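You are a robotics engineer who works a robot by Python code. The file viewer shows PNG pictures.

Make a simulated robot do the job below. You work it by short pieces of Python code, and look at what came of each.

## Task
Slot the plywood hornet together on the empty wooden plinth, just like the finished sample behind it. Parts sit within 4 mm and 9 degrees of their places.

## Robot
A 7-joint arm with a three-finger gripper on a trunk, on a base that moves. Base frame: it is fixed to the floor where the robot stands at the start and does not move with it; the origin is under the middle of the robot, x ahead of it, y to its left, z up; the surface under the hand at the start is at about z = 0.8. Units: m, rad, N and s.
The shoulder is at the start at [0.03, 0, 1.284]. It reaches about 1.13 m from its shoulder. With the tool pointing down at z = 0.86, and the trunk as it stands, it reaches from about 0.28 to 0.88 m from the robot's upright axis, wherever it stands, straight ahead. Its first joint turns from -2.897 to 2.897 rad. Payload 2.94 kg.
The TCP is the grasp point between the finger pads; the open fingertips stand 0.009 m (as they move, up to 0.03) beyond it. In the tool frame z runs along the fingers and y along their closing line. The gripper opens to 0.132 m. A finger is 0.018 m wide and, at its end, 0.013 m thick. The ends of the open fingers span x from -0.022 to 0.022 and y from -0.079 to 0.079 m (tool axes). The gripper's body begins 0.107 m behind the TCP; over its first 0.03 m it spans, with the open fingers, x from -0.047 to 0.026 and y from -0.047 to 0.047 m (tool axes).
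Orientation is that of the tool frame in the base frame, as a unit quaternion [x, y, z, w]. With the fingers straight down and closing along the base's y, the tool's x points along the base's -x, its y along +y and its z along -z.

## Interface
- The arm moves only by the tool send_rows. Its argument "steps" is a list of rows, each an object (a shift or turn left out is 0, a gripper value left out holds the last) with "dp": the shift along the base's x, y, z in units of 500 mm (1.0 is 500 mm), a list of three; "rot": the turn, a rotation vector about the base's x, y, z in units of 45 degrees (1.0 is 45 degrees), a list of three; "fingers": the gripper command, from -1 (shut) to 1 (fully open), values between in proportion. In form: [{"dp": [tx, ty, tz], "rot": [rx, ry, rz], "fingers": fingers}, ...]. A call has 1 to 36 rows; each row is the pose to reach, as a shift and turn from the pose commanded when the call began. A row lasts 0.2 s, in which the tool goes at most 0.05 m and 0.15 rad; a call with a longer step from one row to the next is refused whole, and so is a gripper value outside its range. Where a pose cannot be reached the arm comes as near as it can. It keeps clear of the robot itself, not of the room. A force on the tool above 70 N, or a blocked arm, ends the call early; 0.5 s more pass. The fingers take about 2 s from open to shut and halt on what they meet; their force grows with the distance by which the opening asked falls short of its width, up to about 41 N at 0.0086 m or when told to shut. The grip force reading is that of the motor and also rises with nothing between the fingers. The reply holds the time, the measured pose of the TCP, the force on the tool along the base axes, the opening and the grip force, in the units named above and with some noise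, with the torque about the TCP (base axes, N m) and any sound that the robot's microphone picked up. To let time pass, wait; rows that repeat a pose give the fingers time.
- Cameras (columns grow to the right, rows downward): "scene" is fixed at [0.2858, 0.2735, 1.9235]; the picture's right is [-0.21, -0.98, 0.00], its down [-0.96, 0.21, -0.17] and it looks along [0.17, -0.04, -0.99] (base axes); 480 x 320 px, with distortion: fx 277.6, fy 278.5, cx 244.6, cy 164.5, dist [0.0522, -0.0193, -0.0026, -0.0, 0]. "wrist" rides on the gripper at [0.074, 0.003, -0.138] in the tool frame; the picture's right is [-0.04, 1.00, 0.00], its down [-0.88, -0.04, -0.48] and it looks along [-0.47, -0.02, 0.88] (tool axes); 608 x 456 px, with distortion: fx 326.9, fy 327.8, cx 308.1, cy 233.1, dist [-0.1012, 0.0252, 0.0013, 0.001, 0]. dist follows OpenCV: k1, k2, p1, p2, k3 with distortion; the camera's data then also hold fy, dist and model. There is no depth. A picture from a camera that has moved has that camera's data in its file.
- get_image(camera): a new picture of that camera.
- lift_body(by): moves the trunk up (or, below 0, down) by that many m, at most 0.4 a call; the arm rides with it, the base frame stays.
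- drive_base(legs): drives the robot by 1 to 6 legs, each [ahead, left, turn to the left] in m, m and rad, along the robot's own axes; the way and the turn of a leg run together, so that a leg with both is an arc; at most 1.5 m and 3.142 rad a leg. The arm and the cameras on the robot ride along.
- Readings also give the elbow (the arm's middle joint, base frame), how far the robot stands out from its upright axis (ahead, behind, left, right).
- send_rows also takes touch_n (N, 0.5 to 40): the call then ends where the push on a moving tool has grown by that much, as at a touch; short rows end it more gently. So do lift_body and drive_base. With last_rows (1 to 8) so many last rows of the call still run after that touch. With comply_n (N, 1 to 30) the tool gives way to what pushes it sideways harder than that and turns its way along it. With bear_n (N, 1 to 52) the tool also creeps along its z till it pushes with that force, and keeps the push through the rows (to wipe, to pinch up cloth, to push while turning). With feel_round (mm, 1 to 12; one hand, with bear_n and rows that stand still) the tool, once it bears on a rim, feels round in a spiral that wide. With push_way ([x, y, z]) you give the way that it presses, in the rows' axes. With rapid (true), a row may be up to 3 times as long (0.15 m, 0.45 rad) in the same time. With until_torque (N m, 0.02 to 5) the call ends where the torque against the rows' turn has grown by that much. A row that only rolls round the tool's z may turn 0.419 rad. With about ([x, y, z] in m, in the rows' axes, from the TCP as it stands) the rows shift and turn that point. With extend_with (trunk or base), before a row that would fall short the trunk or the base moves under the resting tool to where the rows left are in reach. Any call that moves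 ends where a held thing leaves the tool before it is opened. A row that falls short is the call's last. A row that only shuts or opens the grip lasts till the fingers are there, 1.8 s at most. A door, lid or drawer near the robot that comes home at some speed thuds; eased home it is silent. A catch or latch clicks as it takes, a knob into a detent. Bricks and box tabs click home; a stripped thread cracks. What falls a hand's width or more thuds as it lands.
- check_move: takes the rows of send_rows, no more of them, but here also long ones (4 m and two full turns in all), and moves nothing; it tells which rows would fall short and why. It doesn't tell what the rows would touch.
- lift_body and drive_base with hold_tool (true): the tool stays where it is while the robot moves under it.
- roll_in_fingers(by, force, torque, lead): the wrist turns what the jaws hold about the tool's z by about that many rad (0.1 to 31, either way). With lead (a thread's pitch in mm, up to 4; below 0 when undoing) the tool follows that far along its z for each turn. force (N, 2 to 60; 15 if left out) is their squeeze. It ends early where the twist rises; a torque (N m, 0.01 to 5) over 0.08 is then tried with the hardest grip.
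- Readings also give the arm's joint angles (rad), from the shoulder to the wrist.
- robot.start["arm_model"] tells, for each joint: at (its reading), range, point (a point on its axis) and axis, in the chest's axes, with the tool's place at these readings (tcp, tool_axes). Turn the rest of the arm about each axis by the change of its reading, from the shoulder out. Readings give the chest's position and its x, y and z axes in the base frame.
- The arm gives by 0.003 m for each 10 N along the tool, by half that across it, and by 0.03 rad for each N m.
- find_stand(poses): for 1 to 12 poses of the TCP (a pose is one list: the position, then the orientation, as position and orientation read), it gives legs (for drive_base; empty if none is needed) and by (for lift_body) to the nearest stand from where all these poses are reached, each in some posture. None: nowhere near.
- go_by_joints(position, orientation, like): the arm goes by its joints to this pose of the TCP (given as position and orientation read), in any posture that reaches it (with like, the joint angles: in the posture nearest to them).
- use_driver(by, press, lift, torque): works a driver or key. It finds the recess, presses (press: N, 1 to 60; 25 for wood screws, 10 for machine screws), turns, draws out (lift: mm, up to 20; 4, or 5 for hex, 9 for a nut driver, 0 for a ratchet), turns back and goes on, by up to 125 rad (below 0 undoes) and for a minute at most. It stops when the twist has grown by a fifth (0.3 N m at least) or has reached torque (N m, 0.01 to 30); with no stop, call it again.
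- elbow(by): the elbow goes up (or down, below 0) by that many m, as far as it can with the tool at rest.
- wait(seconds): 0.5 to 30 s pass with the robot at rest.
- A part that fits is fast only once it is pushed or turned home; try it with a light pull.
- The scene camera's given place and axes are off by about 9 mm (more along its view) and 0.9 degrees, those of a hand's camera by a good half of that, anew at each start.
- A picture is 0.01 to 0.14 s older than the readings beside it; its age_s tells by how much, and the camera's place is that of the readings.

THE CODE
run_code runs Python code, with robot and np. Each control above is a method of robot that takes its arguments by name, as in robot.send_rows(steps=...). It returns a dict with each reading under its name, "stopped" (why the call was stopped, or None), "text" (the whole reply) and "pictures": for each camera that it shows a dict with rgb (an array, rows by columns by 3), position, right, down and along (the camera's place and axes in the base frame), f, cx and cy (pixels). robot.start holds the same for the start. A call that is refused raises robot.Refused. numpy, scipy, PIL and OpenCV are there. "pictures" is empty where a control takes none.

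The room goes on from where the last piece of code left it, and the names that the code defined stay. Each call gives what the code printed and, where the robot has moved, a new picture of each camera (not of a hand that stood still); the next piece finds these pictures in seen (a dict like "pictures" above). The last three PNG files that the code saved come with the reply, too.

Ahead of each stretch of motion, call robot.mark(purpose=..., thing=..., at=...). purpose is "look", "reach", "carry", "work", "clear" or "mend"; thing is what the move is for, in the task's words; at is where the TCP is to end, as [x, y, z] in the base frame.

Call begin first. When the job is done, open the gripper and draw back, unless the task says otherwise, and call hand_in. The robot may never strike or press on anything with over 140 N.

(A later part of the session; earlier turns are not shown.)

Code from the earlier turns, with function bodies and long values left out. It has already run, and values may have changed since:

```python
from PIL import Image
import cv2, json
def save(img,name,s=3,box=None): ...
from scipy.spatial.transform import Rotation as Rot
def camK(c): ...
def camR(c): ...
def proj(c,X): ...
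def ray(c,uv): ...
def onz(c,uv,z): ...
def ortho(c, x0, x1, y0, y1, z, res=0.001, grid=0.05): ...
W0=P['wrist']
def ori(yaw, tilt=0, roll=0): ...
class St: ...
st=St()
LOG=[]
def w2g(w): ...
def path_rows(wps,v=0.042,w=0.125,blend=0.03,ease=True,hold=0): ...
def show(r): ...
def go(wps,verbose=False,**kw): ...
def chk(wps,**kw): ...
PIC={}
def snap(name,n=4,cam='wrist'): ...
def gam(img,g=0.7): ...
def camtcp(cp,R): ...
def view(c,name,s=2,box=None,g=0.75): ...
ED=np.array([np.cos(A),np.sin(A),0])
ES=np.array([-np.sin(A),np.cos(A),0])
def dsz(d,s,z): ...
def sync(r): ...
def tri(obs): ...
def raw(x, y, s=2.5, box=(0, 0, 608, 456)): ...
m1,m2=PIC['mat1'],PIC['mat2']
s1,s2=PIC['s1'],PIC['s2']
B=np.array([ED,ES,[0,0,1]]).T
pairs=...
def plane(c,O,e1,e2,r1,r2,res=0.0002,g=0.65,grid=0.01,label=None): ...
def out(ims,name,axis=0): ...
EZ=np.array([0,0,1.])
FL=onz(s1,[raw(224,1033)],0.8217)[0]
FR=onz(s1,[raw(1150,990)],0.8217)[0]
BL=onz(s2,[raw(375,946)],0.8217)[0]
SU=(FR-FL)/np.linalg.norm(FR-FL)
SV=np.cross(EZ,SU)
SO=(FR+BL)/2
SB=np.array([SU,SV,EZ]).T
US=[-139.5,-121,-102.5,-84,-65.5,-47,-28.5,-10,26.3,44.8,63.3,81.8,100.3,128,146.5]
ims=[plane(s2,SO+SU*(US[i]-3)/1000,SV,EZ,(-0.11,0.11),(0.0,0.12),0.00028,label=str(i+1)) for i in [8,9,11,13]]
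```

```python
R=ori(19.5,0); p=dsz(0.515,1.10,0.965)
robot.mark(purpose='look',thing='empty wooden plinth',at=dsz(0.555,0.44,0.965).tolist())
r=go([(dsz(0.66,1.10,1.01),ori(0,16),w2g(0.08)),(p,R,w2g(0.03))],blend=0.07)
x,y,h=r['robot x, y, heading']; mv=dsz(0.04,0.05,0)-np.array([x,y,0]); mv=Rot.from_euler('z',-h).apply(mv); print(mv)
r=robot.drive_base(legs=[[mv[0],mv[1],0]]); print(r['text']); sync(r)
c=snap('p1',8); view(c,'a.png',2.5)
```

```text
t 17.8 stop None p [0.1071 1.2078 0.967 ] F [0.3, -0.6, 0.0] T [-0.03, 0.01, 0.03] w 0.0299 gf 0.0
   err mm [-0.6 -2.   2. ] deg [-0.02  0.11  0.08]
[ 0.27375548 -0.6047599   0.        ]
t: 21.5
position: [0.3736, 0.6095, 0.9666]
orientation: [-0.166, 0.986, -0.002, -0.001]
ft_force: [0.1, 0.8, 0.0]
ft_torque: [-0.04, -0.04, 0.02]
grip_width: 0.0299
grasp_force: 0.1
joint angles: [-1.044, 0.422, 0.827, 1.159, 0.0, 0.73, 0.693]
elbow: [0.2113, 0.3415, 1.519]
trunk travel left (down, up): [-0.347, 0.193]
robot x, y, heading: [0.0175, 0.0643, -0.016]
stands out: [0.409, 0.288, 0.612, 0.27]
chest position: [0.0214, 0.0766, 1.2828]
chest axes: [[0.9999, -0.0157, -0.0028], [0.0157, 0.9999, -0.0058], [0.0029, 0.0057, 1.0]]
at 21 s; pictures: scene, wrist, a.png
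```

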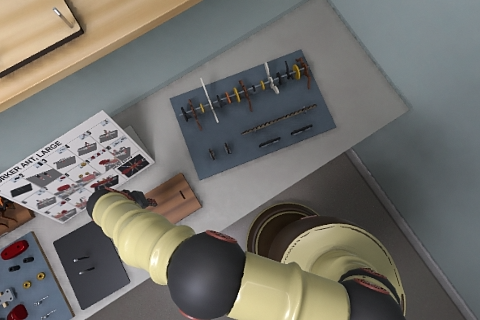

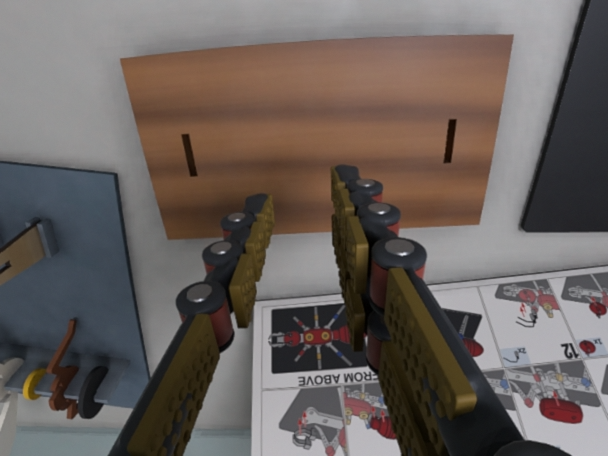

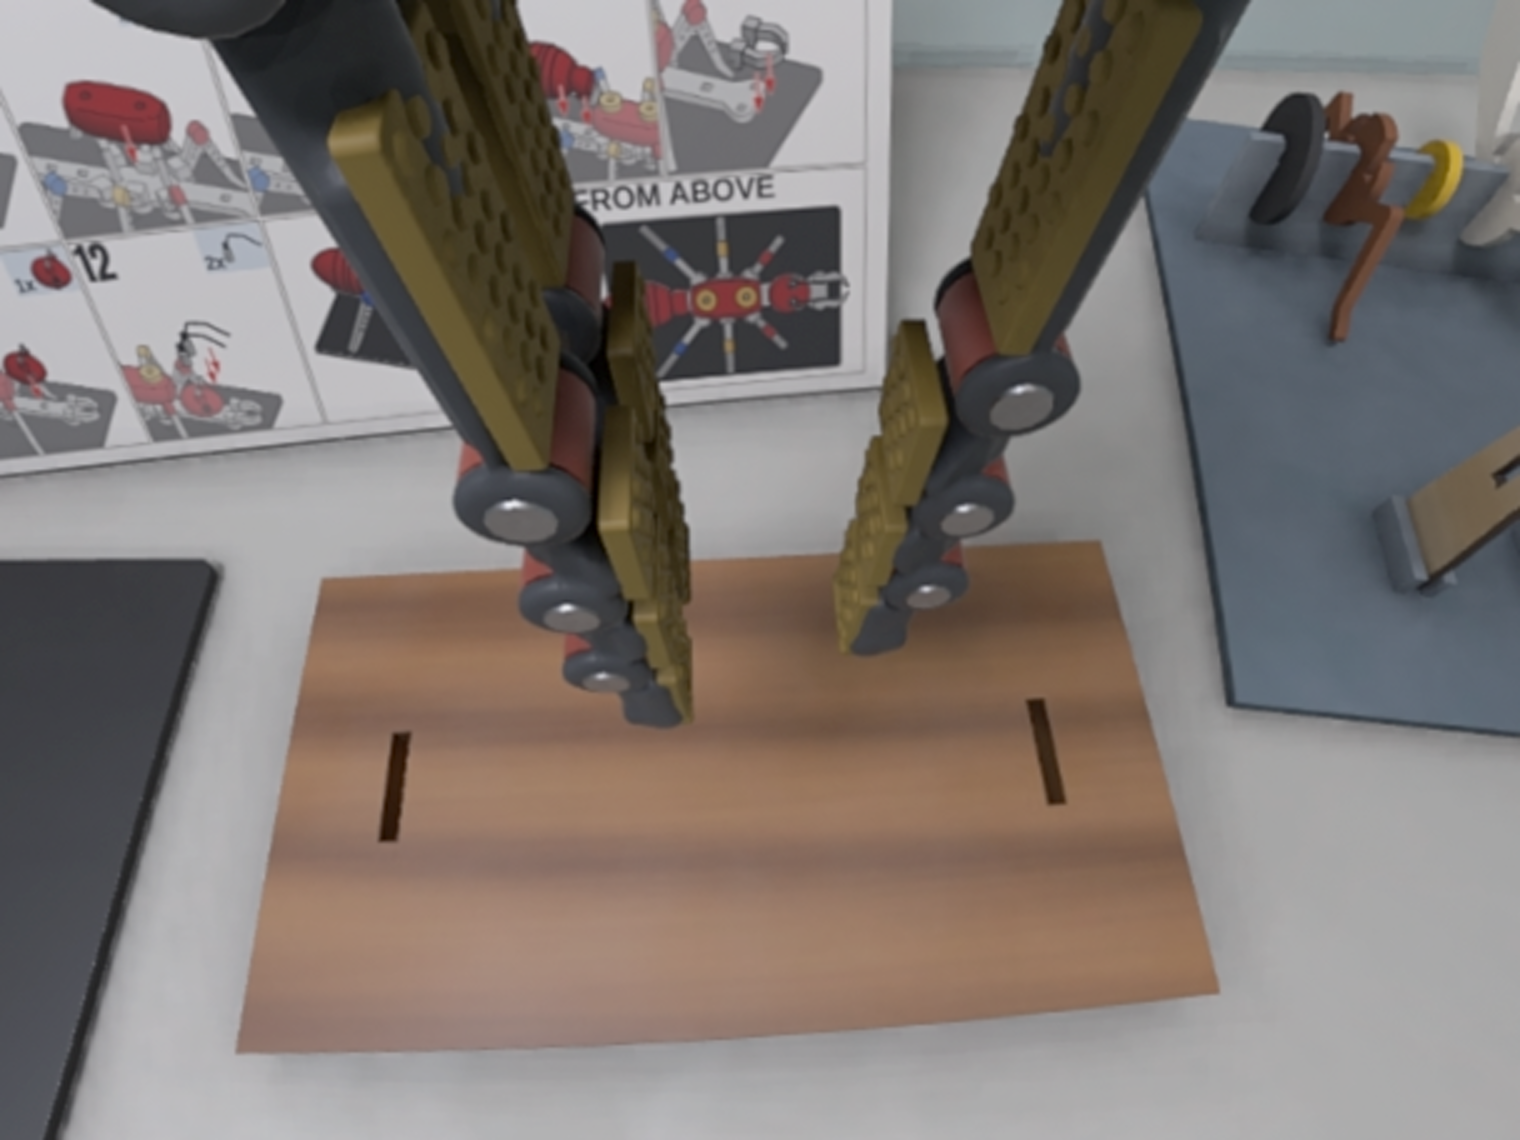

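```python
from scipy.optimize import least_squares
from scipy.ndimage import map_coordinates, gaussian_filter
PIC['w0']=dict(W0); PIC['w0']['r']={k:v for k,v in robot.start.items() if k!='pictures'}
CAL=np.zeros(6)   # rotvec, translation in camera frame
def corr(c,cal=None,dp=None):
    cal=CAL if cal is None else cal
    R=camR(c); pos=c['position']+R@cal[3:6]; R=R@Rot.from_rotvec(cal[:3]).as_matrix()
    if dp is not None:
        pos=pos+dp[3:6]; R=Rot.from_rotvec(dp[:3]).as_matrix()@R
    d=dict(c); d['position']=pos; d['right'],d['down'],d['along']=R[:,0],R[:,1],R[:,2]; return d
def polymask(polys):
    m=np.zeros((456,608),np.uint8)
    for p in polys: cv2.fillPoly(m,[np.array(p,np.int32)],1)
    return m.astype(bool)
MOPEN=polymask([[(0,325),(32,290),(80,243),(135,210),(165,210),(174,250),(105,340),(62,390),(90,456),(0,456)],[(443,170),(485,170),(540,195),(592,225),(608,260),(608,456),(488,456),(520,425),(490,345),(430,260)]])
M30=polymask([[(240,190),(280,190),(275,250),(240,340),(185,456),(105,456),(170,300),(195,250),(215,210)],[(326,160),(365,160),(390,185),(432,250),(530,440),(530,456),(395,456),(345,350),(326,240)]])
def fimg(c):
    if '_f' not in c: c['_f']=[gaussian_filter(np.sqrt(c['rgb'][...,k]/255.)*0+c['rgb'][...,k].astype(float),0.5) for k in range(3)]
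    return c['_f']
def edge_obs(c,cc,X,T,search=3,mask=None,thr=3.0):
    """X: Nx3 model points, T: tangents. returns observed px, normals, ok"""
    uv=proj(cc,X); t=proj(cc,X+T*1e-4)-uv; t/=np.linalg.norm(t,axis=1,keepdims=True)+1e-12; n=np.c_[-t[:,1],t[:,0]]
    ss=np.arange(-search-1,search+1.01,0.25); F=fimg(c); prof=0
    for o in (-1,0,1):
        Pp=uv[:,None,:]+n[:,None,:]*ss[None,:,None]+t[:,None,:]*o*0.8
        prof=prof+np.stack([map_coordinates(f,[Pp[...,1],Pp[...,0]],order=3,mode='nearest',prefilter=False) for f in F],-1)/3
    g=np.linalg.norm(prof[:,4:]-prof[:,:-4],axis=2); sg=ss[2:-2]
    k=np.argmax(g[:,1:-1],1)+1; i=np.arange(len(k))
    a,b,d=g[i,k-1],g[i,k],g[i,k+1]; den=a-2*b+d
    off=sg[k]+0.25*np.where(den<-1e-9,0.5*(a-d)/np.minimum(den,-1e-9),0)
    ok=(b>thr)&(b>=a)&(b>=d)&(np.abs(off)<search)&(uv[:,0]>3)&(uv[:,0]<604)&(uv[:,1]>3)&(uv[:,1]<452)
    if mask is not None:
        ok&=~mask[np.clip(uv[:,1].round().astype(int),0,455),np.clip(uv[:,0].round().astype(int),0,607)]
    return uv+n*off[:,None],n,ok
def frame(x,y,z,a): return np.array([x,y,z]),np.array([[np.sin(a),-np.cos(a),0],[np.cos(a),np.sin(a),0],[0,0,1]]).T  # u to the right, v away
def seg(Fr,a,b,n):
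    t=np.linspace(0.04,0.96,n)[:,None]; a=np.array(a,float); b=np.array(b,float)
    X=(a+(b-a)*t)@Fr[1].T+Fr[0]; T=np.tile((b-a)@Fr[1].T/np.linalg.norm(b-a),(n,1)); return X,T
p1=PIC['p1']
pc=onz(p1,[raw(237,1052),raw(1219,993),raw(1102,541),raw(321,578)],0.8217); print(pc,np.linalg.norm(pc-np.roll(pc,1,0),axis=1))
sc=onz(p1,[raw(379,841),raw(397,841),raw(411,732),raw(393,732),raw(1048,804),raw(1066,803),raw(1044,699),raw(1027,700)],0.8217); print(sc, np.linalg.norm(sc-np.roll(sc,1,0),axis=1))
print(tri([(p1,raw(321,578)),(PIC['s0'],raw(1183,768))]))
for z in (0.80,0.805,0.81): print(z,onz(p1,[raw(1233,704)],z),onz(W0,[[693/2,313/2],[753/2,715/2]],z),onz(p1,[raw(1150,200)],z),onz(m2,[raw(110,1138),raw(290,675)],z))
```

```text
[[0.23310499 0.73252711 0.8217    ]
 [0.33905028 0.44108211 0.8217    ]
 [0.4948498  0.49641882 0.8217    ]
 [0.38819385 0.78979714 0.8217    ]] [0.16532517 0.31010416 0.16533494 0.31216395]
[[0.30587232 0.71902875 0.8217    ]
 [0.30785931 0.71308397 0.8217    ]
 [0.34360334 0.72577243 0.8217    ]
 [0.34156251 0.73207508 0.8217    ]
 [0.3843343  0.50442071 0.8217    ]
 [0.38637971 0.49833093 0.8217    ]
 [0.42171855 0.51105227 0.8217    ]
 [0.41958516 0.51708766 0.8217    ]] [0.23175594 0.00626805 0.03792931 0.00662483 0.23163751 0.00642411
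 0.03755884 0.00640135]
(array([0.38451037, 0.78210822, 0.83208841]), [0.5, 0.5])
0.8 [[0.45011799 0.42981081 0.8       ]] [[ 0.54062046 -0.14937859  0.8       ]
 [ 0.91712315 -0.08784212  0.8       ]] [[0.75011684 0.47830466 0.8       ]] [[0.47418272 0.45109901 0.8       ]
 [0.64660147 0.47829716 0.8       ]]
0.805 [[0.44767863 0.43241768 0.805     ]] [[ 0.53924585 -0.14992811  0.805     ]
 [ 0.91121345 -0.08913287  0.805     ]] [[0.74273679 0.48011288 0.805     ]] [[0.4741412  0.44758735 0.805     ]
 [0.64355509 0.4743115  0.805     ]]
0.81 [[0.44523927 0.43502455 0.81      ]] [[ 0.53787124 -0.15047764  0.81      ]
 [ 0.90530375 -0.09042362  0.81      ]] [[0.73535673 0.4819211  0.81      ]] [[0.47409967 0.44407569 0.81      ]
 [0.64050871 0.47032584 0.81      ]]
at 21 s; pictures: none, as the robot has not moved
```

```python
VIEWS=['w0','mat1','mat2','s0','s1','s2','p1']
OBS={ # point name: {view:raw px}
'pl_nl':{'p1':raw(237,1052)},'pl_nr':{'p1':raw(1219,993)},'pl_fr':{'p1':raw(1102,541)},'pl_fl':{'p1':raw(321,578),'s0':raw(1183,768)},
'sl_a':{'p1':raw(379,841),'s0':raw(1461,1019)},'sl_b':{'p1':raw(397,841),'s0':raw(1477,1014)},'sl_c':{'p1':raw(411,732),'s0':raw(1395,897)},'sl_d':{'p1':raw(393,732),'s0':raw(1380,901)},
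'sp_nr':{'s1':raw(1150,990),'s2':raw(1165,746)},'sp_nl':{'s1':raw(224,1033)},'sp_fl':{'s2':raw(375,946)},
'sp_nrb':{'s1':raw(1143,1028),'s0':raw(432,622)},
'board_bl':{'s0':raw(628,738),'s2':raw(1378,768)},
'board_br':{'s0':raw(1441,517),'p1':raw(884,386)},
'tray_c':{'s0':raw(343,703),'s2':raw(1237,849)},
'hole1':{'s0':raw(178,765),'s2':raw(1318,920)},'hole2':{'s0':raw(39,790),'s2':raw(1273,1021)},
'foot1':{'mat2':raw(459,684),'p1':raw(1337,341)},
'foot2':{'mat1':raw(408,814),'mat2':raw(1013,662)},
'foot3':{'mat1':raw(1090,784),'w0':(392.3,276.8)},
'ant_f':{'mat1':raw(877,437),'w0':(462.5,364.8)},
'tail':{'mat1':raw(73,1022),'mat2':raw(852,843)},
'ant_s':{'s0':raw(354,268),},
}
for k,(a,b) in pairs.items():
    if k!='FRtop': OBS['S'+k]={'s1':raw(*a),'s2':raw(*b)}
free=[k for k in OBS if len(OBS[k])>1 and not k.startswith(('pl_','sp_n')) or k=='sp_nrb']
X0={k:tri([(PIC[v],uv) for v,uv in OBS[k].items()]) for k in free}
for k in free: print(k,np.round(X0[k][0],4),X0[k][1])
def unpack(x):
    cal=x[:6]; dps=x[6:6+6*len(VIEWS)].reshape(-1,6); i=6+6*len(VIEWS)
    g=x[i:i+9]; pts=x[i+9:].reshape(-1,3); return cal,dps,g,pts
def res(x):
    cal,dps,g,pts=unpack(x); C={v:corr(PIC[v],cal,dps[j]) for j,v in enumerate(VIEWS)}
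    Pn=dict(zip(free,pts)); px,py,pa,sx,sy,sa,z,L,W=g
    for nm,Fr in (('pl',frame(px,py,z,pa)),('sp',frame(sx,sy,z,sa))):
        for cn,(a,b) in {'nl':(-1,-1),'nr':(1,-1),'fr':(1,1),'fl':(-1,1)}.items(): Pn[nm+'_'+cn]=Fr[0]+Fr[1]@[a*L/2,b*W/2,0]
    r=[]
    for k,o in OBS.items():
        if k in Pn:
            for v,uv in o.items(): r+=list((proj(C[v],Pn[k])-uv)/0.5)
    for k in ['sl_a','sl_b','sl_c','sl_d','Spost']: r.append((Pn[k][2]-z)/0.0003)
    r+=list(cal[:3]/0.007)+list(cal[3:]/0.004)+list((dps[:,:3]/0.001).ravel())+list((dps[:,3:]/0.0005).ravel())
    return np.array(r)
x0=np.r_[np.zeros(6+6*len(VIEWS)),0.363,0.615,0.35,0.4635,1.254,0.355,0.823,0.307,0.163,np.concatenate([X0[k][0] for k in free])]
sol=least_squares(res,x0,loss='soft_l1',x_scale=0.001)
cal,dps,g,pts=unpack(sol.x); print('cost',sol.cost,len(sol.fun)); print('cal',np.degrees(cal[:3]),cal[3:]*1000); print(np.round(np.c_[np.degrees(dps[:,:3]),dps[:,3:]*1000],2)); print(g)
cov=np.linalg.inv(sol.jac.T@sol.jac); sd=np.sqrt(np.diag(cov)); print(np.degrees(sd[:3]),sd[3:6]*1000)
print(np.round(sol.fun[:-60],1))
print(dict(zip(free,np.round(pts,4).tolist())))
```

```text
sl_a [0.3056 0.7147 0.831 ] [0.1, 0.1]
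sl_b [0.3075 0.709  0.8309] [0.2, 0.2]
sl_c [0.3419 0.7209 0.8315] [0.2, 0.2]
sl_d [0.34   0.7268 0.8319] [0.1, 0.1]
sp_nrb [0.4329 1.083  0.8141] [0.6, 0.6]
board_bl [0.3892 0.9859 0.8087] [0.9, 0.9]
board_br [0.5535 0.5984 0.8122] [0.7, 0.7]
tray_c [0.3844 1.1012 0.8187] [1.3, 1.3]
hole1 [0.3368 1.131  0.8459] [1.0, 1.0]
hole2 [0.3202 1.1768 0.8459] [1.1, 1.1]
foot1 [0.6407 0.3903 0.8218] [2.1, 2.1]
foot2 [0.6733 0.1713 0.8229] [0.2, 0.2]
foot3 [ 0.7125 -0.0829  0.8274] [0.7, 0.7]
ant_f [0.807  0.006  0.9133] [0.6, 0.6]
tail [0.5809 0.2335 0.8435] [1.0, 1.0]
Stail [0.4052 1.416  0.8672] [0.1, 0.1]
Shind [0.4053 1.2046 0.8244] [0.5, 0.5]
Smid [0.4179 1.1698 0.8249] [0.5, 0.5]
Sfront [0.4316 1.135  0.8243] [0.5, 0.5]
Sant [0.5521 1.1302 0.9144] [0.7, 0.7]
Spost [0.4076 1.3539 0.8218] [0.7, 0.7]
Swing [0.58   1.2087 0.9292] [0.6, 0.6]
Swing2 [0.5416 1.2345 0.9139] [0.4, 0.4]
cost 13.255234194847572 163
cal [ 0.01363454 -0.06056057  0.23487044] [1.53473705 1.08494898 8.62912527]
[[ 0.01 -0.02 -0.    0.06  0.04  0.13]
 [-0.    0.02 -0.01 -0.02 -0.03 -0.21]
 [-0.   -0.01  0.01 -0.03 -0.    0.07]
 [ 0.    0.01  0.02 -0.46  0.12  0.07]
 [ 0.01  0.01 -0.    0.08  0.09 -0.03]
 [-0.03 -0.02 -0.    0.09 -0.14  0.13]
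 [-0.01  0.01 -0.01  0.18 -0.08 -0.18]]
[0.36580573 0.61669605 0.34420792 0.46616996 1.25547315 0.35126142
 0.8251093  0.29892878 0.15875028]
[0.17696535 0.17540512 0.07263419] [1.70986156 2.18904124 1.44777177]
[ 0.4  0.2 -0.9  0.1  1.3 -0.4 -1.1 -0.5  0.3  0.1  0.2  0.3 -0.3 -0.1
  0.4  0.2 -0.4  0.2 -0.1  0.   0.1 -0.1 -0.5  0.1  0.4 -0.5  0.2  0.6
 -0.1  0.2  2.1 -0.1 -0.9  0.8  0.1 -0.5 -0.   0.9 -0.1  0.4 -0.2 -0.4
  0.   0.3  0.  -0.2  0.1 -0.5  0.2  0.4  0.  -0.1  0.1  0.1  0.1 -0.5
  0.2  0.3  0.   0.  -0.  -0.  -0.1 -1.1  0.1  1.3 -0.   0.1  0.  -0.2
 -0.1 -0.4  0.1  0.6  0.1  0.7 -0.1 -0.8 -0.5  1.2 -0.1 -0.7 -0.1  0.2
 -0.1 -0.3 -0.1  0.2 -0.1 -0.2 -0.1  0.1 -0.  -0.2  0.1 -0.4  0.   0.5
 -1.  -0.8  0.6 -0.2  0.1]
{'sl_a': [0.3107, 0.7173, 0.825], 'sl_b': [0.3125, 0.7116, 0.825], 'sl_c': [0.347, 0.7233, 0.8251], 'sl_d': [0.3451, 0.7292, 0.8252], 'sp_nrb': [0.4416, 1.0867, 0.8076], 'board_bl': [0.3945, 0.9876, 0.8067], 'board_br': [0.5578, 0.6004, 0.8056], 'tray_c': [0.3901, 1.1017, 0.8168], 'hole1': [0.3431, 1.1313, 0.8438], 'hole2': [0.3268, 1.1766, 0.8438], 'foot1': [0.6463, 0.3921, 0.8149], 'foot2': [0.68, 0.1737, 0.8177], 'foot3': [0.7203, -0.0816, 0.8187], 'ant_f': [0.8158, 0.0076, 0.9056], 'tail': [0.5877, 0.2362, 0.8385], 'Stail': [0.4088, 1.4127, 0.8713], 'Shind': [0.4088, 1.2077, 0.828], 'Smid': [0.421, 1.1736, 0.8283], 'Sfront': [0.4343, 1.1396, 0.8275], 'Sant': [0.5517, 1.1345, 0.9154], 'Spost': [0.4117, 1.353, 0.8253], 'Swing': [0.5788, 1.2108, 0.9302], 'Swing2': [0.5414, 1.2361, 0.9154]}
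at 21 s; pictures: none, as the robot has not moved
```

```python
CAL=cal.copy()
# nominal mount from readings
Ms=[];ts=[]
for v in VIEWS:
    c=PIC[v]; Rt=Rot.from_quat(c['r']['orientation']); Ms.append((Rt.inv()*Rot.from_matrix(camR(c))).as_quat()); ts.append(Rt.inv().apply(c['position']-np.array(c['r']['position'])))
print(np.round(np.array(ts)*1000,1)); print(np.round(Rot.from_quat(Ms).as_rotvec(degrees=True),2))
MR=Rot.from_quat(Ms).mean(); MT=np.mean(ts,0); print(MR.as_matrix().T,MT)
pp=np.array([robot.get_image(camera='wrist')['pictures']['wrist']['position'] for i in range(10)]); print(pp.std(0)*1000)
def toolcam(c,cal=None):
    d=dict(c); R=MR.as_matrix(); d['position']=MT.copy(); d['right'],d['down'],d['along']=R[:,0],R[:,1],R[:,2]; return corr(d,cal)
def toolpose(c):
    R=Rot.from_matrix(camR(c))*MR.inv(); return c['position']-R.apply(MT),R
tc=toolcam(s1); print(tc['position'])
ims=[plane(tc,[0,s*0.066,0],[1,0,0],[0,0,-1],(-0.035,0.035),(-0.025,0.06),0.0001) for s in (-1,1)]
out(ims,'a.png',1)
tc=toolcam(p1)
ims=[plane(tc,[0,s*0.015,0],[1,0,0],[0,0,-1],(-0.035,0.035),(-0.04,0.045),0.0001) for s in (-1,1)]
out(ims,'b.png',1)
view(p1,'c.png',7,(200,150,420,330),0.6)
```

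```text
[[  73.     2.9 -136.9]
 [  72.5    3.8 -138.6]
 [  73.7    2.5 -136.8]
 [  72.6    2.2 -138.2]
 [  73.9    2.7 -137.9]
 [  73.7    4.2 -137.6]
 [  75.     2.7 -136.8]]
[[-22.07 -22.65  90.4 ]
 [-21.87 -22.89  90.44]
 [-21.91 -22.83  90.44]
 [-21.95 -22.71  90.37]
 [-22.07 -22.81  90.37]
 [-21.68 -22.95  90.37]
 [-21.98 -22.74  90.23]]
[[-4.24712682e-02  9.99097198e-01 -9.89635997e-04]
 [-8.79098064e-01 -3.78407845e-02 -4.75136474e-01]
 [-4.74744968e-01 -1.93096615e-02  8.79911559e-01]] [ 0.07348054  0.00299775 -0.13756353]
[0. 0. 0.]
[ 0.06836495  0.00432342 -0.13048768]
at 21 s; pictures: a.png, b.png, c.png
```

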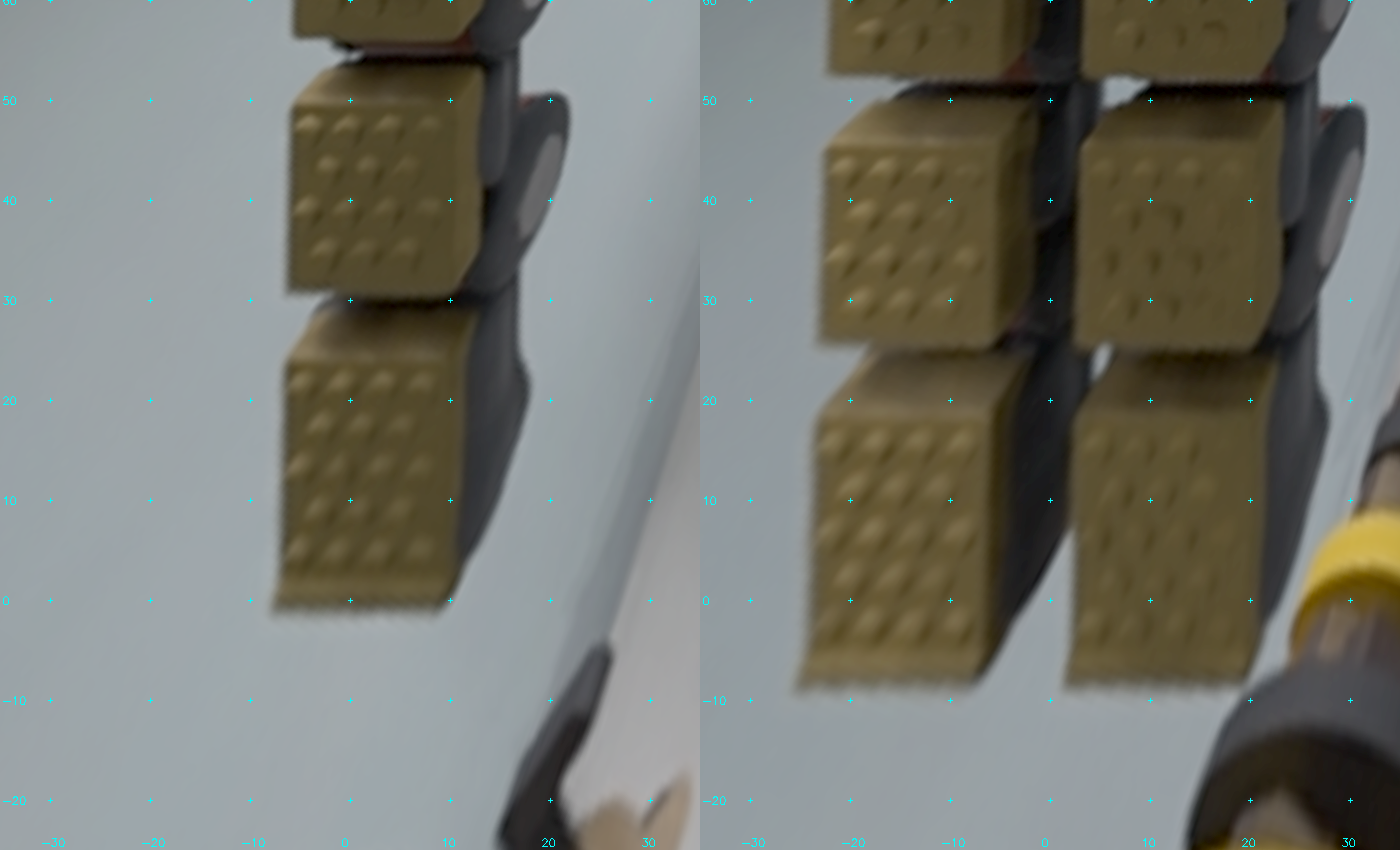

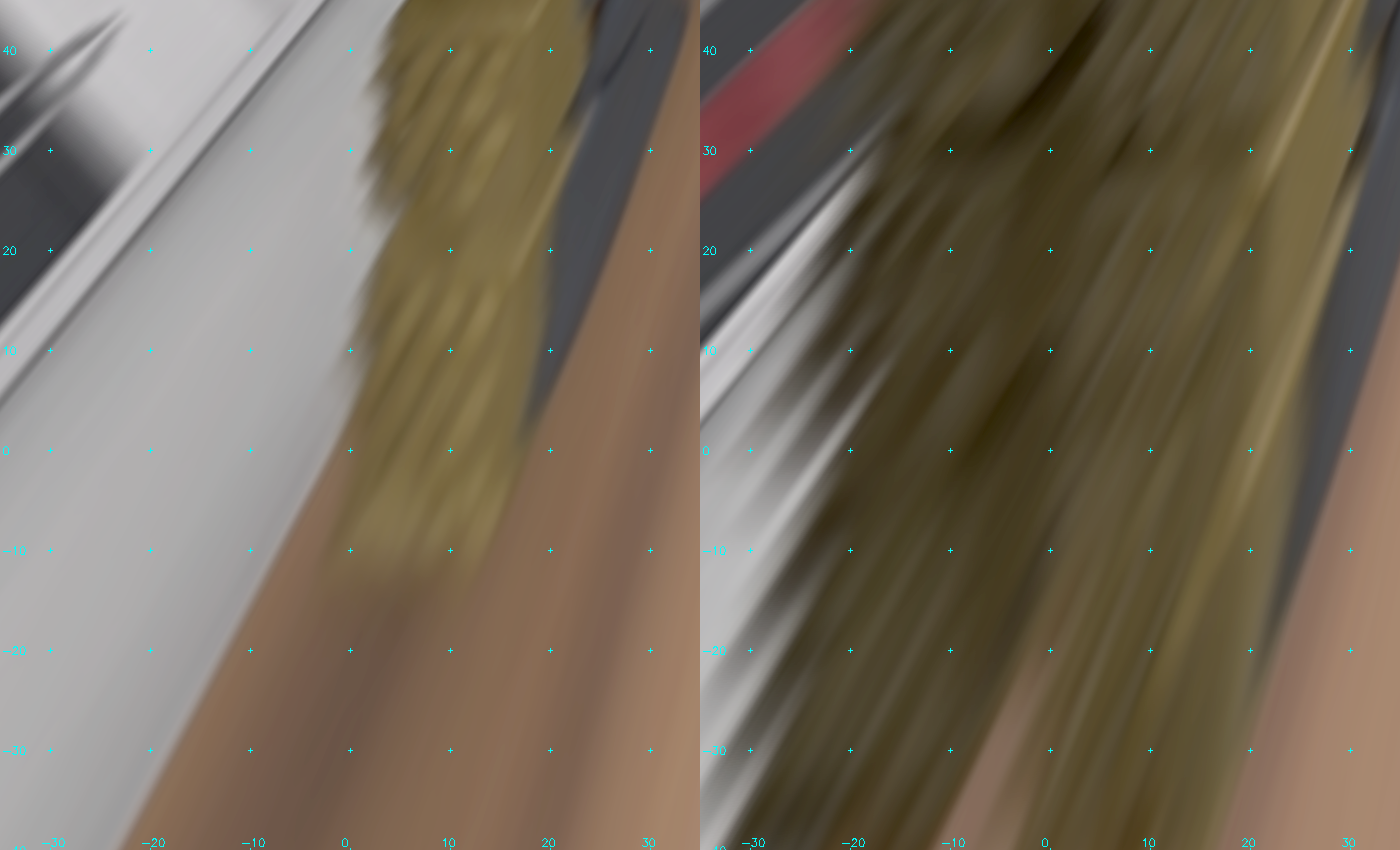

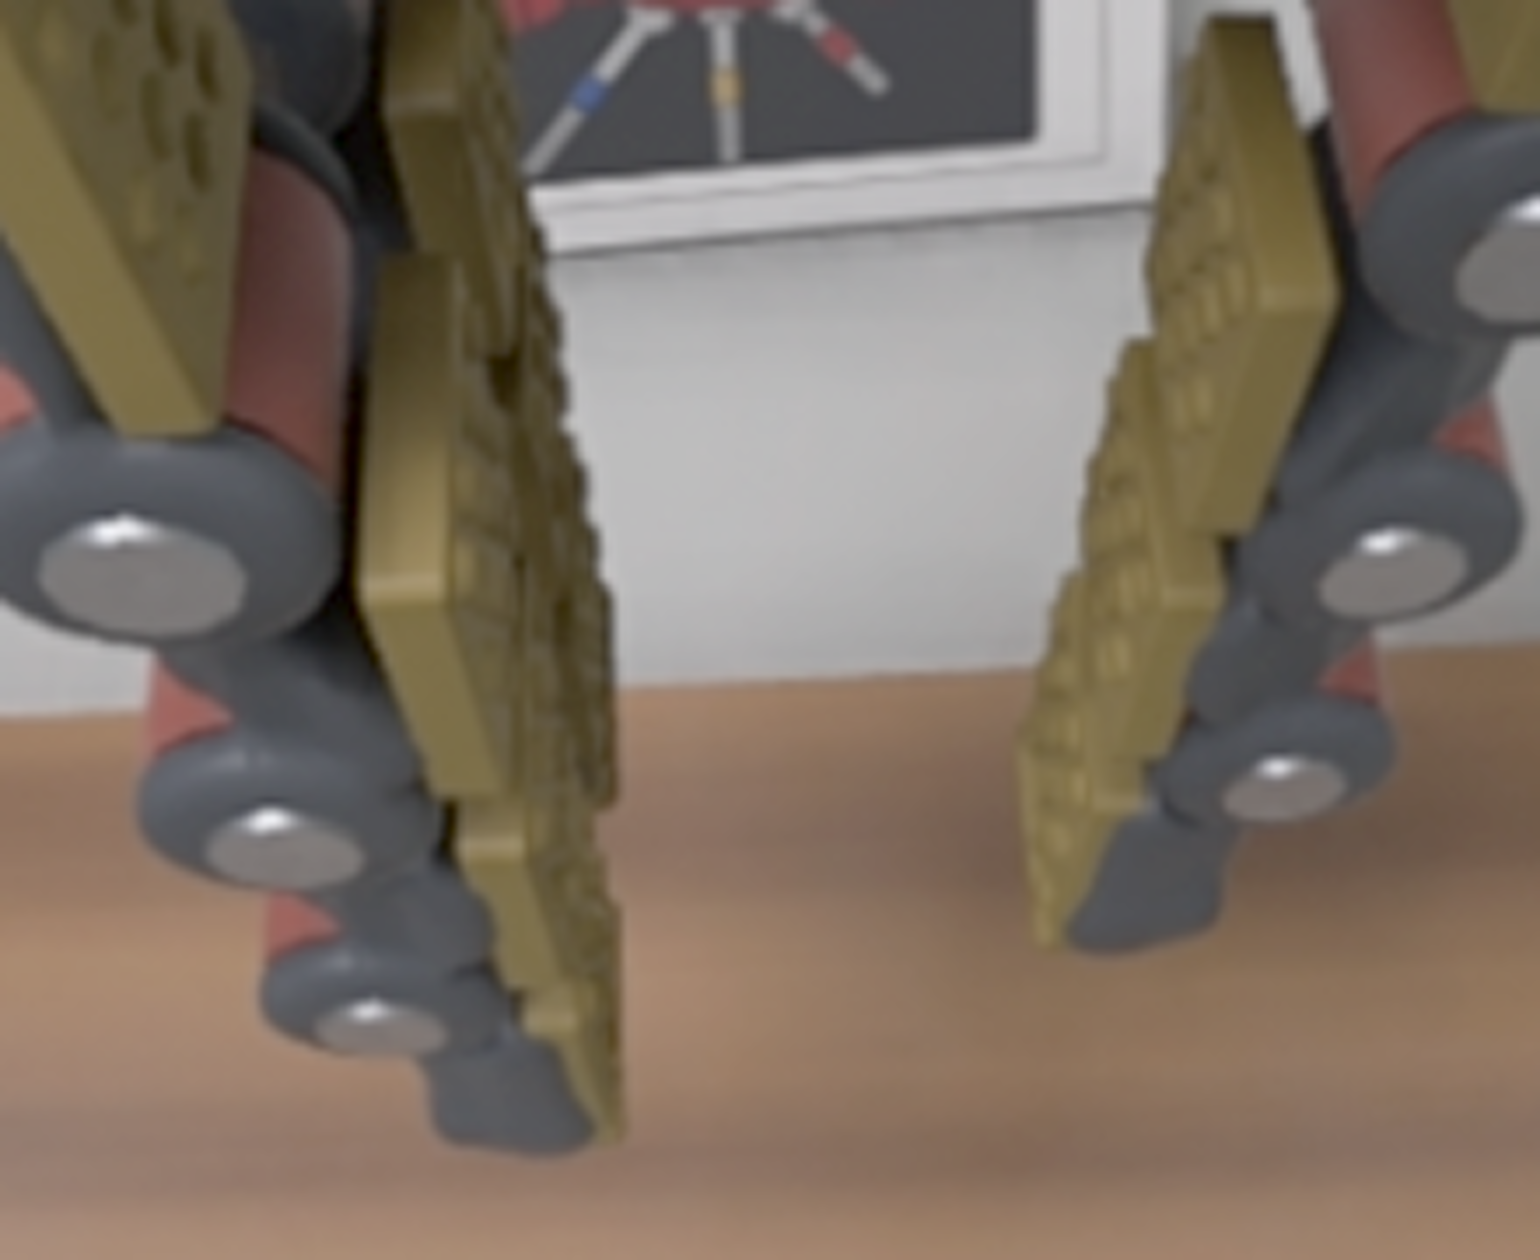

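```python
r=st.r; print(r['pictures'].keys() if r['pictures'] else None, seen['wrist']['position'],PIC['p1']['position'])
def C(n): return corr(PIC[n])
for z in (0.806,0.810,0.814): print(z,onz(C('p1'),[raw(1233,704)],z).round(4),onz(C('w0'),[[693/2,313/2],[753/2,715/2]],z).round(4),onz(C('p1'),[raw(1150,200)],z).round(4),onz(C('mat2'),[raw(110,1138),raw(290,675)],z).round(4))
view(p1,'a.png',10,(0,205,70,290),0.6)
view(p1,'b.png',9,(0,305,150,430),0.6)
view(m1,'c.png',4.5,(125,10,460,300),0.6)
```

```text
None [0.302  0.5881 1.1036] [0.302  0.5881 1.1036]
0.806 [[0.4472 0.4393 0.806 ]] [[ 0.5422 -0.1495  0.806 ]
 [ 0.9071 -0.0914  0.806 ]] [[0.7341 0.4846 0.806 ]] [[0.4811 0.4463 0.806 ]
 [0.6469 0.4718 0.806 ]]
0.81 [[0.4453 0.4414 0.81  ]] [[ 0.5411 -0.15    0.81  ]
 [ 0.9024 -0.0924  0.81  ]] [[0.7282 0.486  0.81  ]] [[0.4811 0.4434 0.81  ]
 [0.6445 0.4686 0.81  ]]
0.814 [[0.4434 0.4435 0.814 ]] [[ 0.54   -0.1504  0.814 ]
 [ 0.8977 -0.0935  0.814 ]] [[0.7223 0.4875 0.814 ]] [[0.4811 0.4406 0.814 ]
 [0.642  0.4654 0.814 ]]
at 21 s; pictures: a.png, b.png, c.png
```

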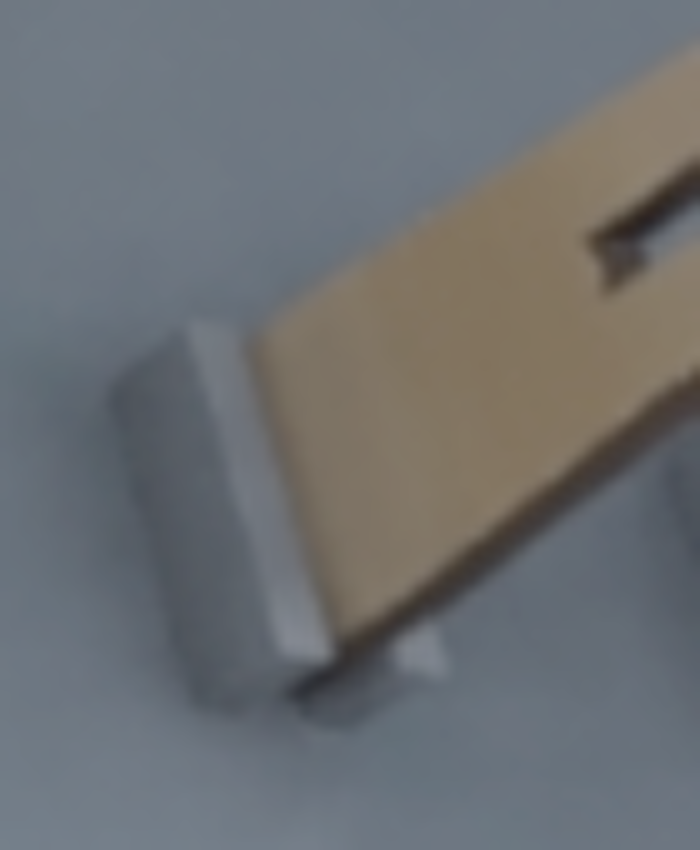

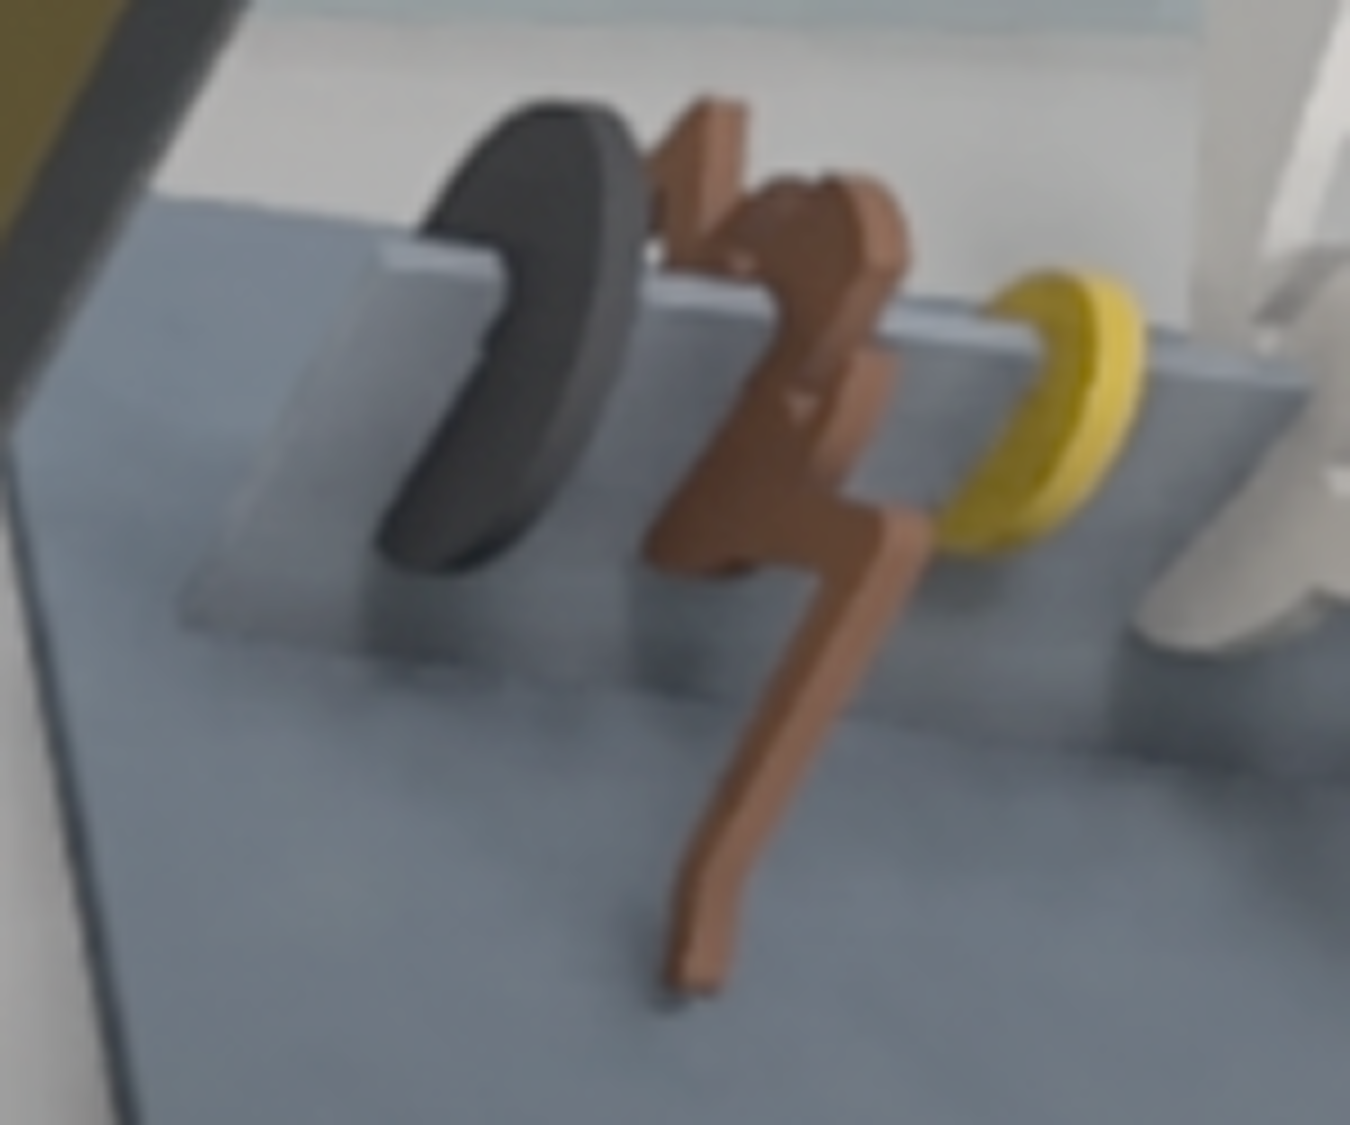

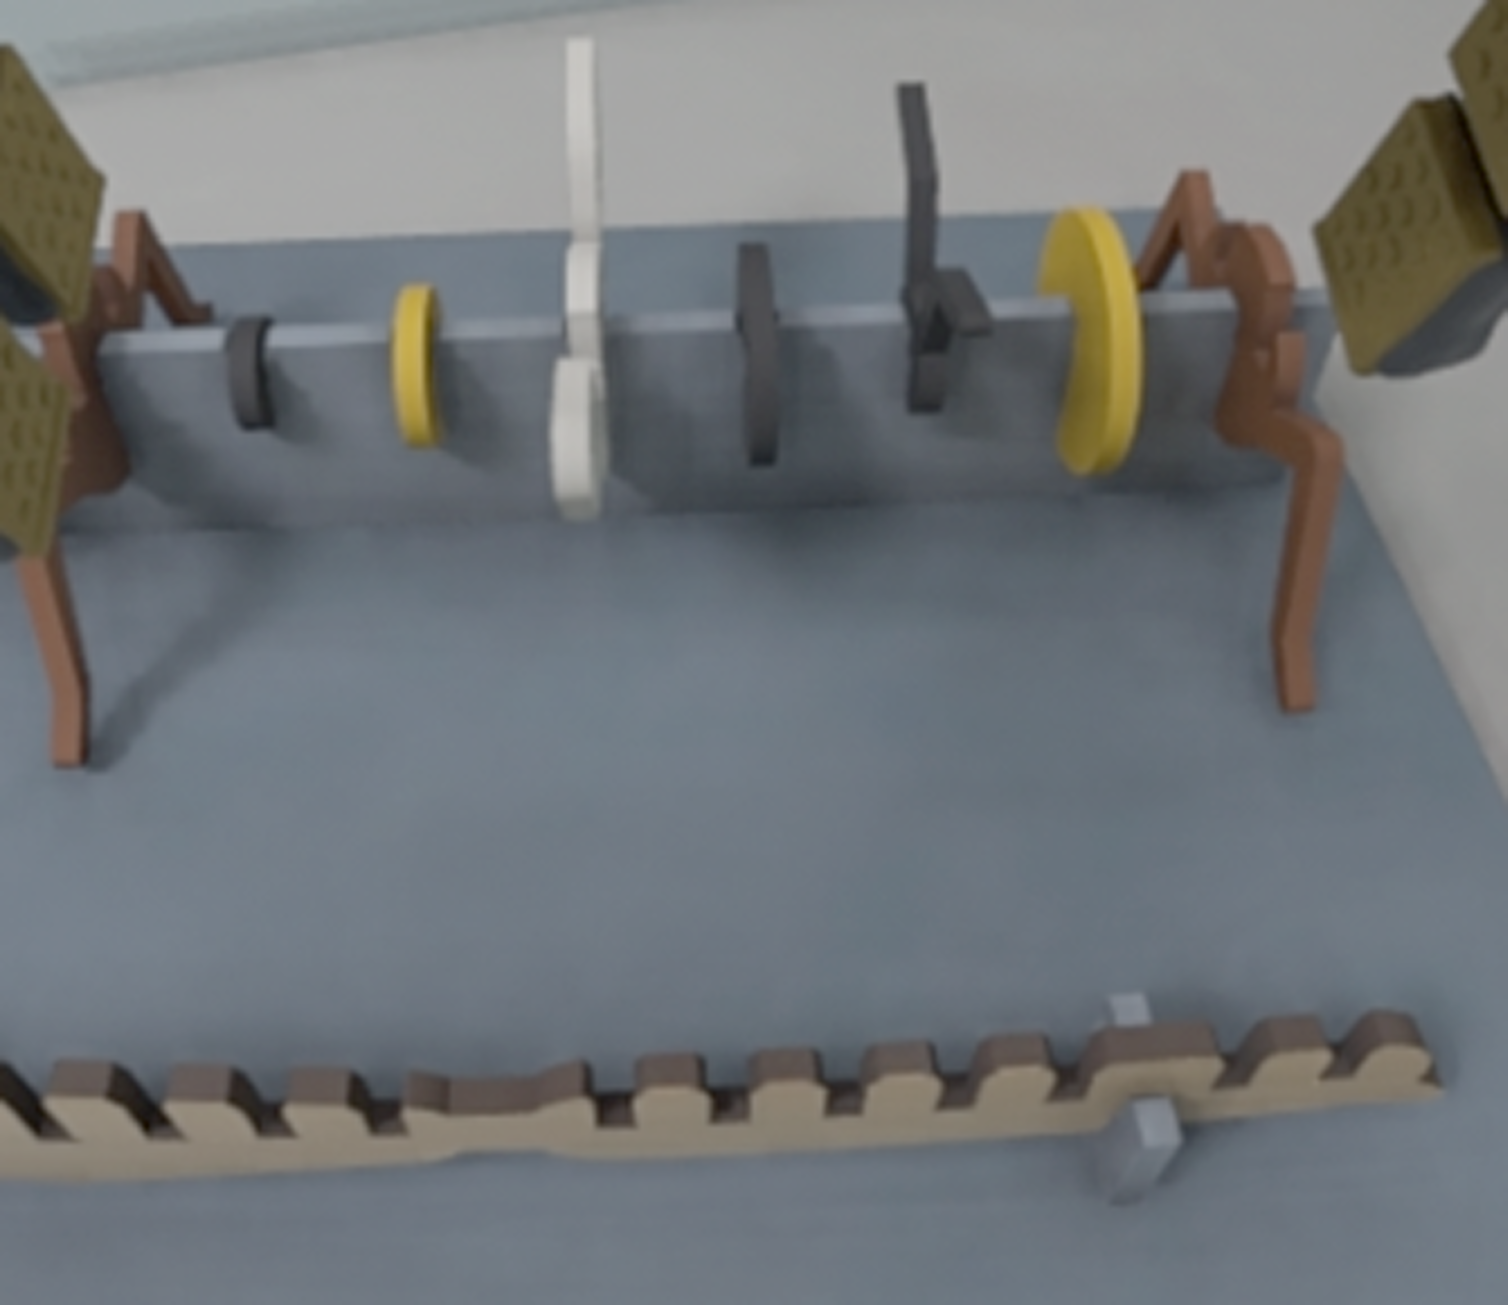

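```python
MA=np.radians(9.2); MO,MB=frame(0.4453,0.4414,0.81,MA); MU,MV=MB[:,0],MB[:,1]
def tomat(X): return np.round((np.array(X)-MO)@MB*1000,1)
bb=(0,305,150,430)
print('rail end bottom',tomat(onz(C('p1'),[raw(178,625,9,bb)],0.81)))
b2=(125,10,460,300)
print('rail bottom',tomat(onz(C('mat1'),[raw(200,530,4.5,b2),raw(700,511,4.5,b2),raw(1100,494,4.5,b2)],0.81)),tomat(onz(C('mat2'),[raw(560,566),raw(850,553),raw(1080,546)],0.81)))
ba=(0,205,70,290); bc=(330,20,500,125)
print('holder corner',tomat(tri([(C('p1'),raw(283,660,10,ba)),(C('mat2'),raw(287,722,8,bc))])[0]),tomat(tri([(C('p1'),raw(449,678,10,ba)),(C('mat2'),raw(485,722,8,bc))])[0]))
print('spine holder',tomat(tri([(C('mat1'),raw(226,1052)),(C('mat2'),raw(1029,861))])[0]))
print('spine tail',tomat(tri([(C('mat1'),raw(73,1022)),(C('mat2'),raw(852,843))])[0]))
out([plane(C('mat2'),MO,MU,MV,(0,0.38),(0.03,0.17),0.00025),plane(C('w0'),MO,MU,MV,(0.22,0.60),(0.0,0.14),0.00025)],'a.png')
```

```text
rail end bottom [[ 21.5 259.    0. ]]
rail bottom [[314.3 258.7   0. ]
 [437.2 258.5   0. ]
 [536.5 257.7   0. ]] [[112.9 257.4   0. ]
 [245.5 258.3   0. ]
 [353.9 256.8   0. ]]
holder corner [78.2 56.  12.3] [96.4 56.2 12.1]
spine holder [278.1  98.2  31.2]
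spine tail [225.3 107.8  28.7]
at 21 s; pictures: a.png
```

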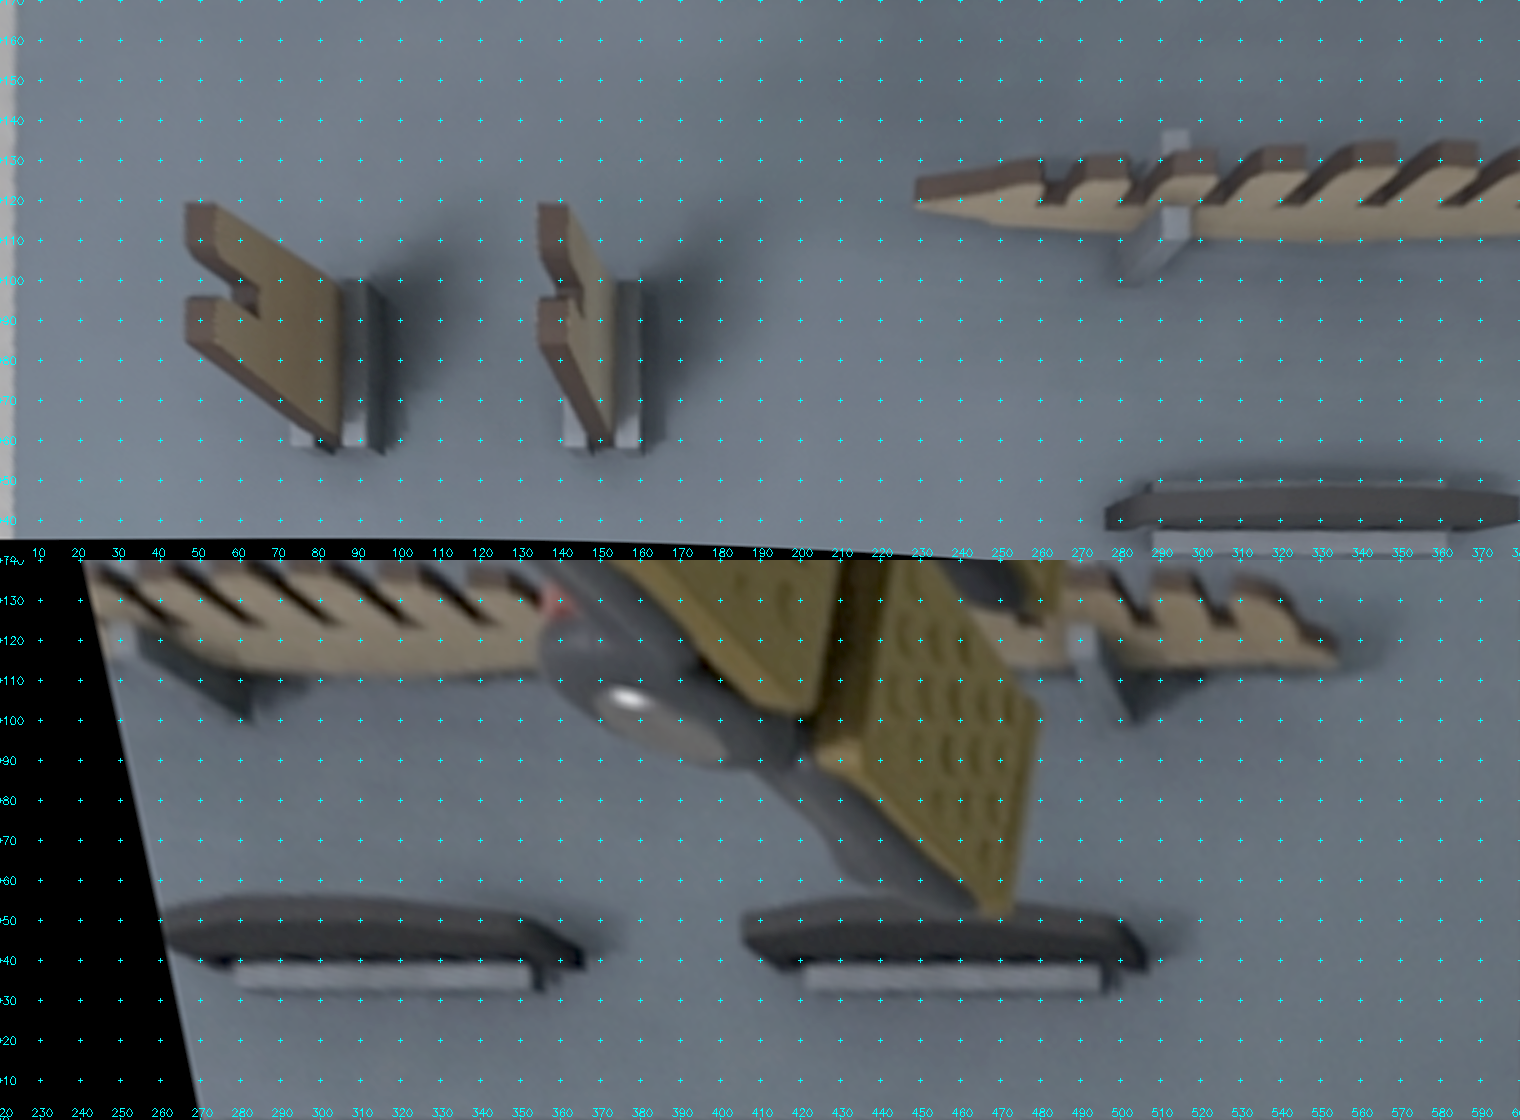

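```python
def pose_now():
    c=robot.get_image(camera='wrist')['pictures']['wrist']; return toolpose(c)
def resync():
    st.p,st.R=pose_now()
def go(wps,verbose=False,sync=True,**kw):
    if sync: resync()
    pk={k:kw.pop(k) for k in ['v','w','blend','ease','hold'] if k in kw}
    rows,p,R,g=path_rows(wps,**pk)
    r=robot.send_rows(steps=rows,**kw)
    st.r=r; pa,Ra=pose_now(); LOG.append(dict({k:v for k,v in r.items() if k!='pictures'},pa=pa,Ra=Ra,pt=p,Rt=R))
    st.g=g
    if r['stopped']:
        st.p,st.R=pa,Ra
        print('STOP:',r['stopped'])
    else:
        st.p,st.R=p,R
    if verbose: print(r['text'])
    print('t',r['t'],'n',len(rows),'p',np.round(pa,4),'F',r['ft_force'],'T',r['ft_torque'],'w',r['grip_width'],'gf',r['grasp_force'],'| err mm',np.round((pa-p)*1000,1),'deg',np.round((Ra*R.inv()).as_rotvec(degrees=True),2), {k:v for k,v in r.items() if 'sound' in k or 'heard' in k})
    return r
def mat(u,v,z): return MO+MB@np.array([u,v,z])/1000
for n,L in zip(['mat1','mat2','s1','s2'],[LOG[0],LOG[1],LOG[2],LOG[3]]): print(n,np.round(toolpose(PIC[n])[0],4),L['position'])
p=mat(87.3,76.5,70+28+28)
robot.mark(purpose='reach',thing='first stand',at=mat(87.3,76.5,70).tolist())
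r=go([(p,ori(9.2),None)])
c=snap('a1',6); view(c,'a.png',2.5)
```

```text
mat1 [0.6459 0.0367 0.9881] [0.6454, 0.0362, 0.9868]
mat2 [0.5776 0.2642 0.9732] [0.5776, 0.2648, 0.974]
s1 [0.3683 1.1937 0.9972] [0.3687, 1.1939, 0.9969]
s2 [0.3855 1.318  1.0068] [0.3856, 1.3174, 1.007]
t 23.8 n 10 p [0.5348 0.3676 0.9367] F [-0.5, 0.1, 0.1] T [-0.01, 0.01, 0.02] w 0.0299 gf 0.0 | err mm [0.1 0.1 0.7] deg [ 0.17 -0.17  0.  ] {}
at 24 s; pictures: scene, wrist, a.png
```

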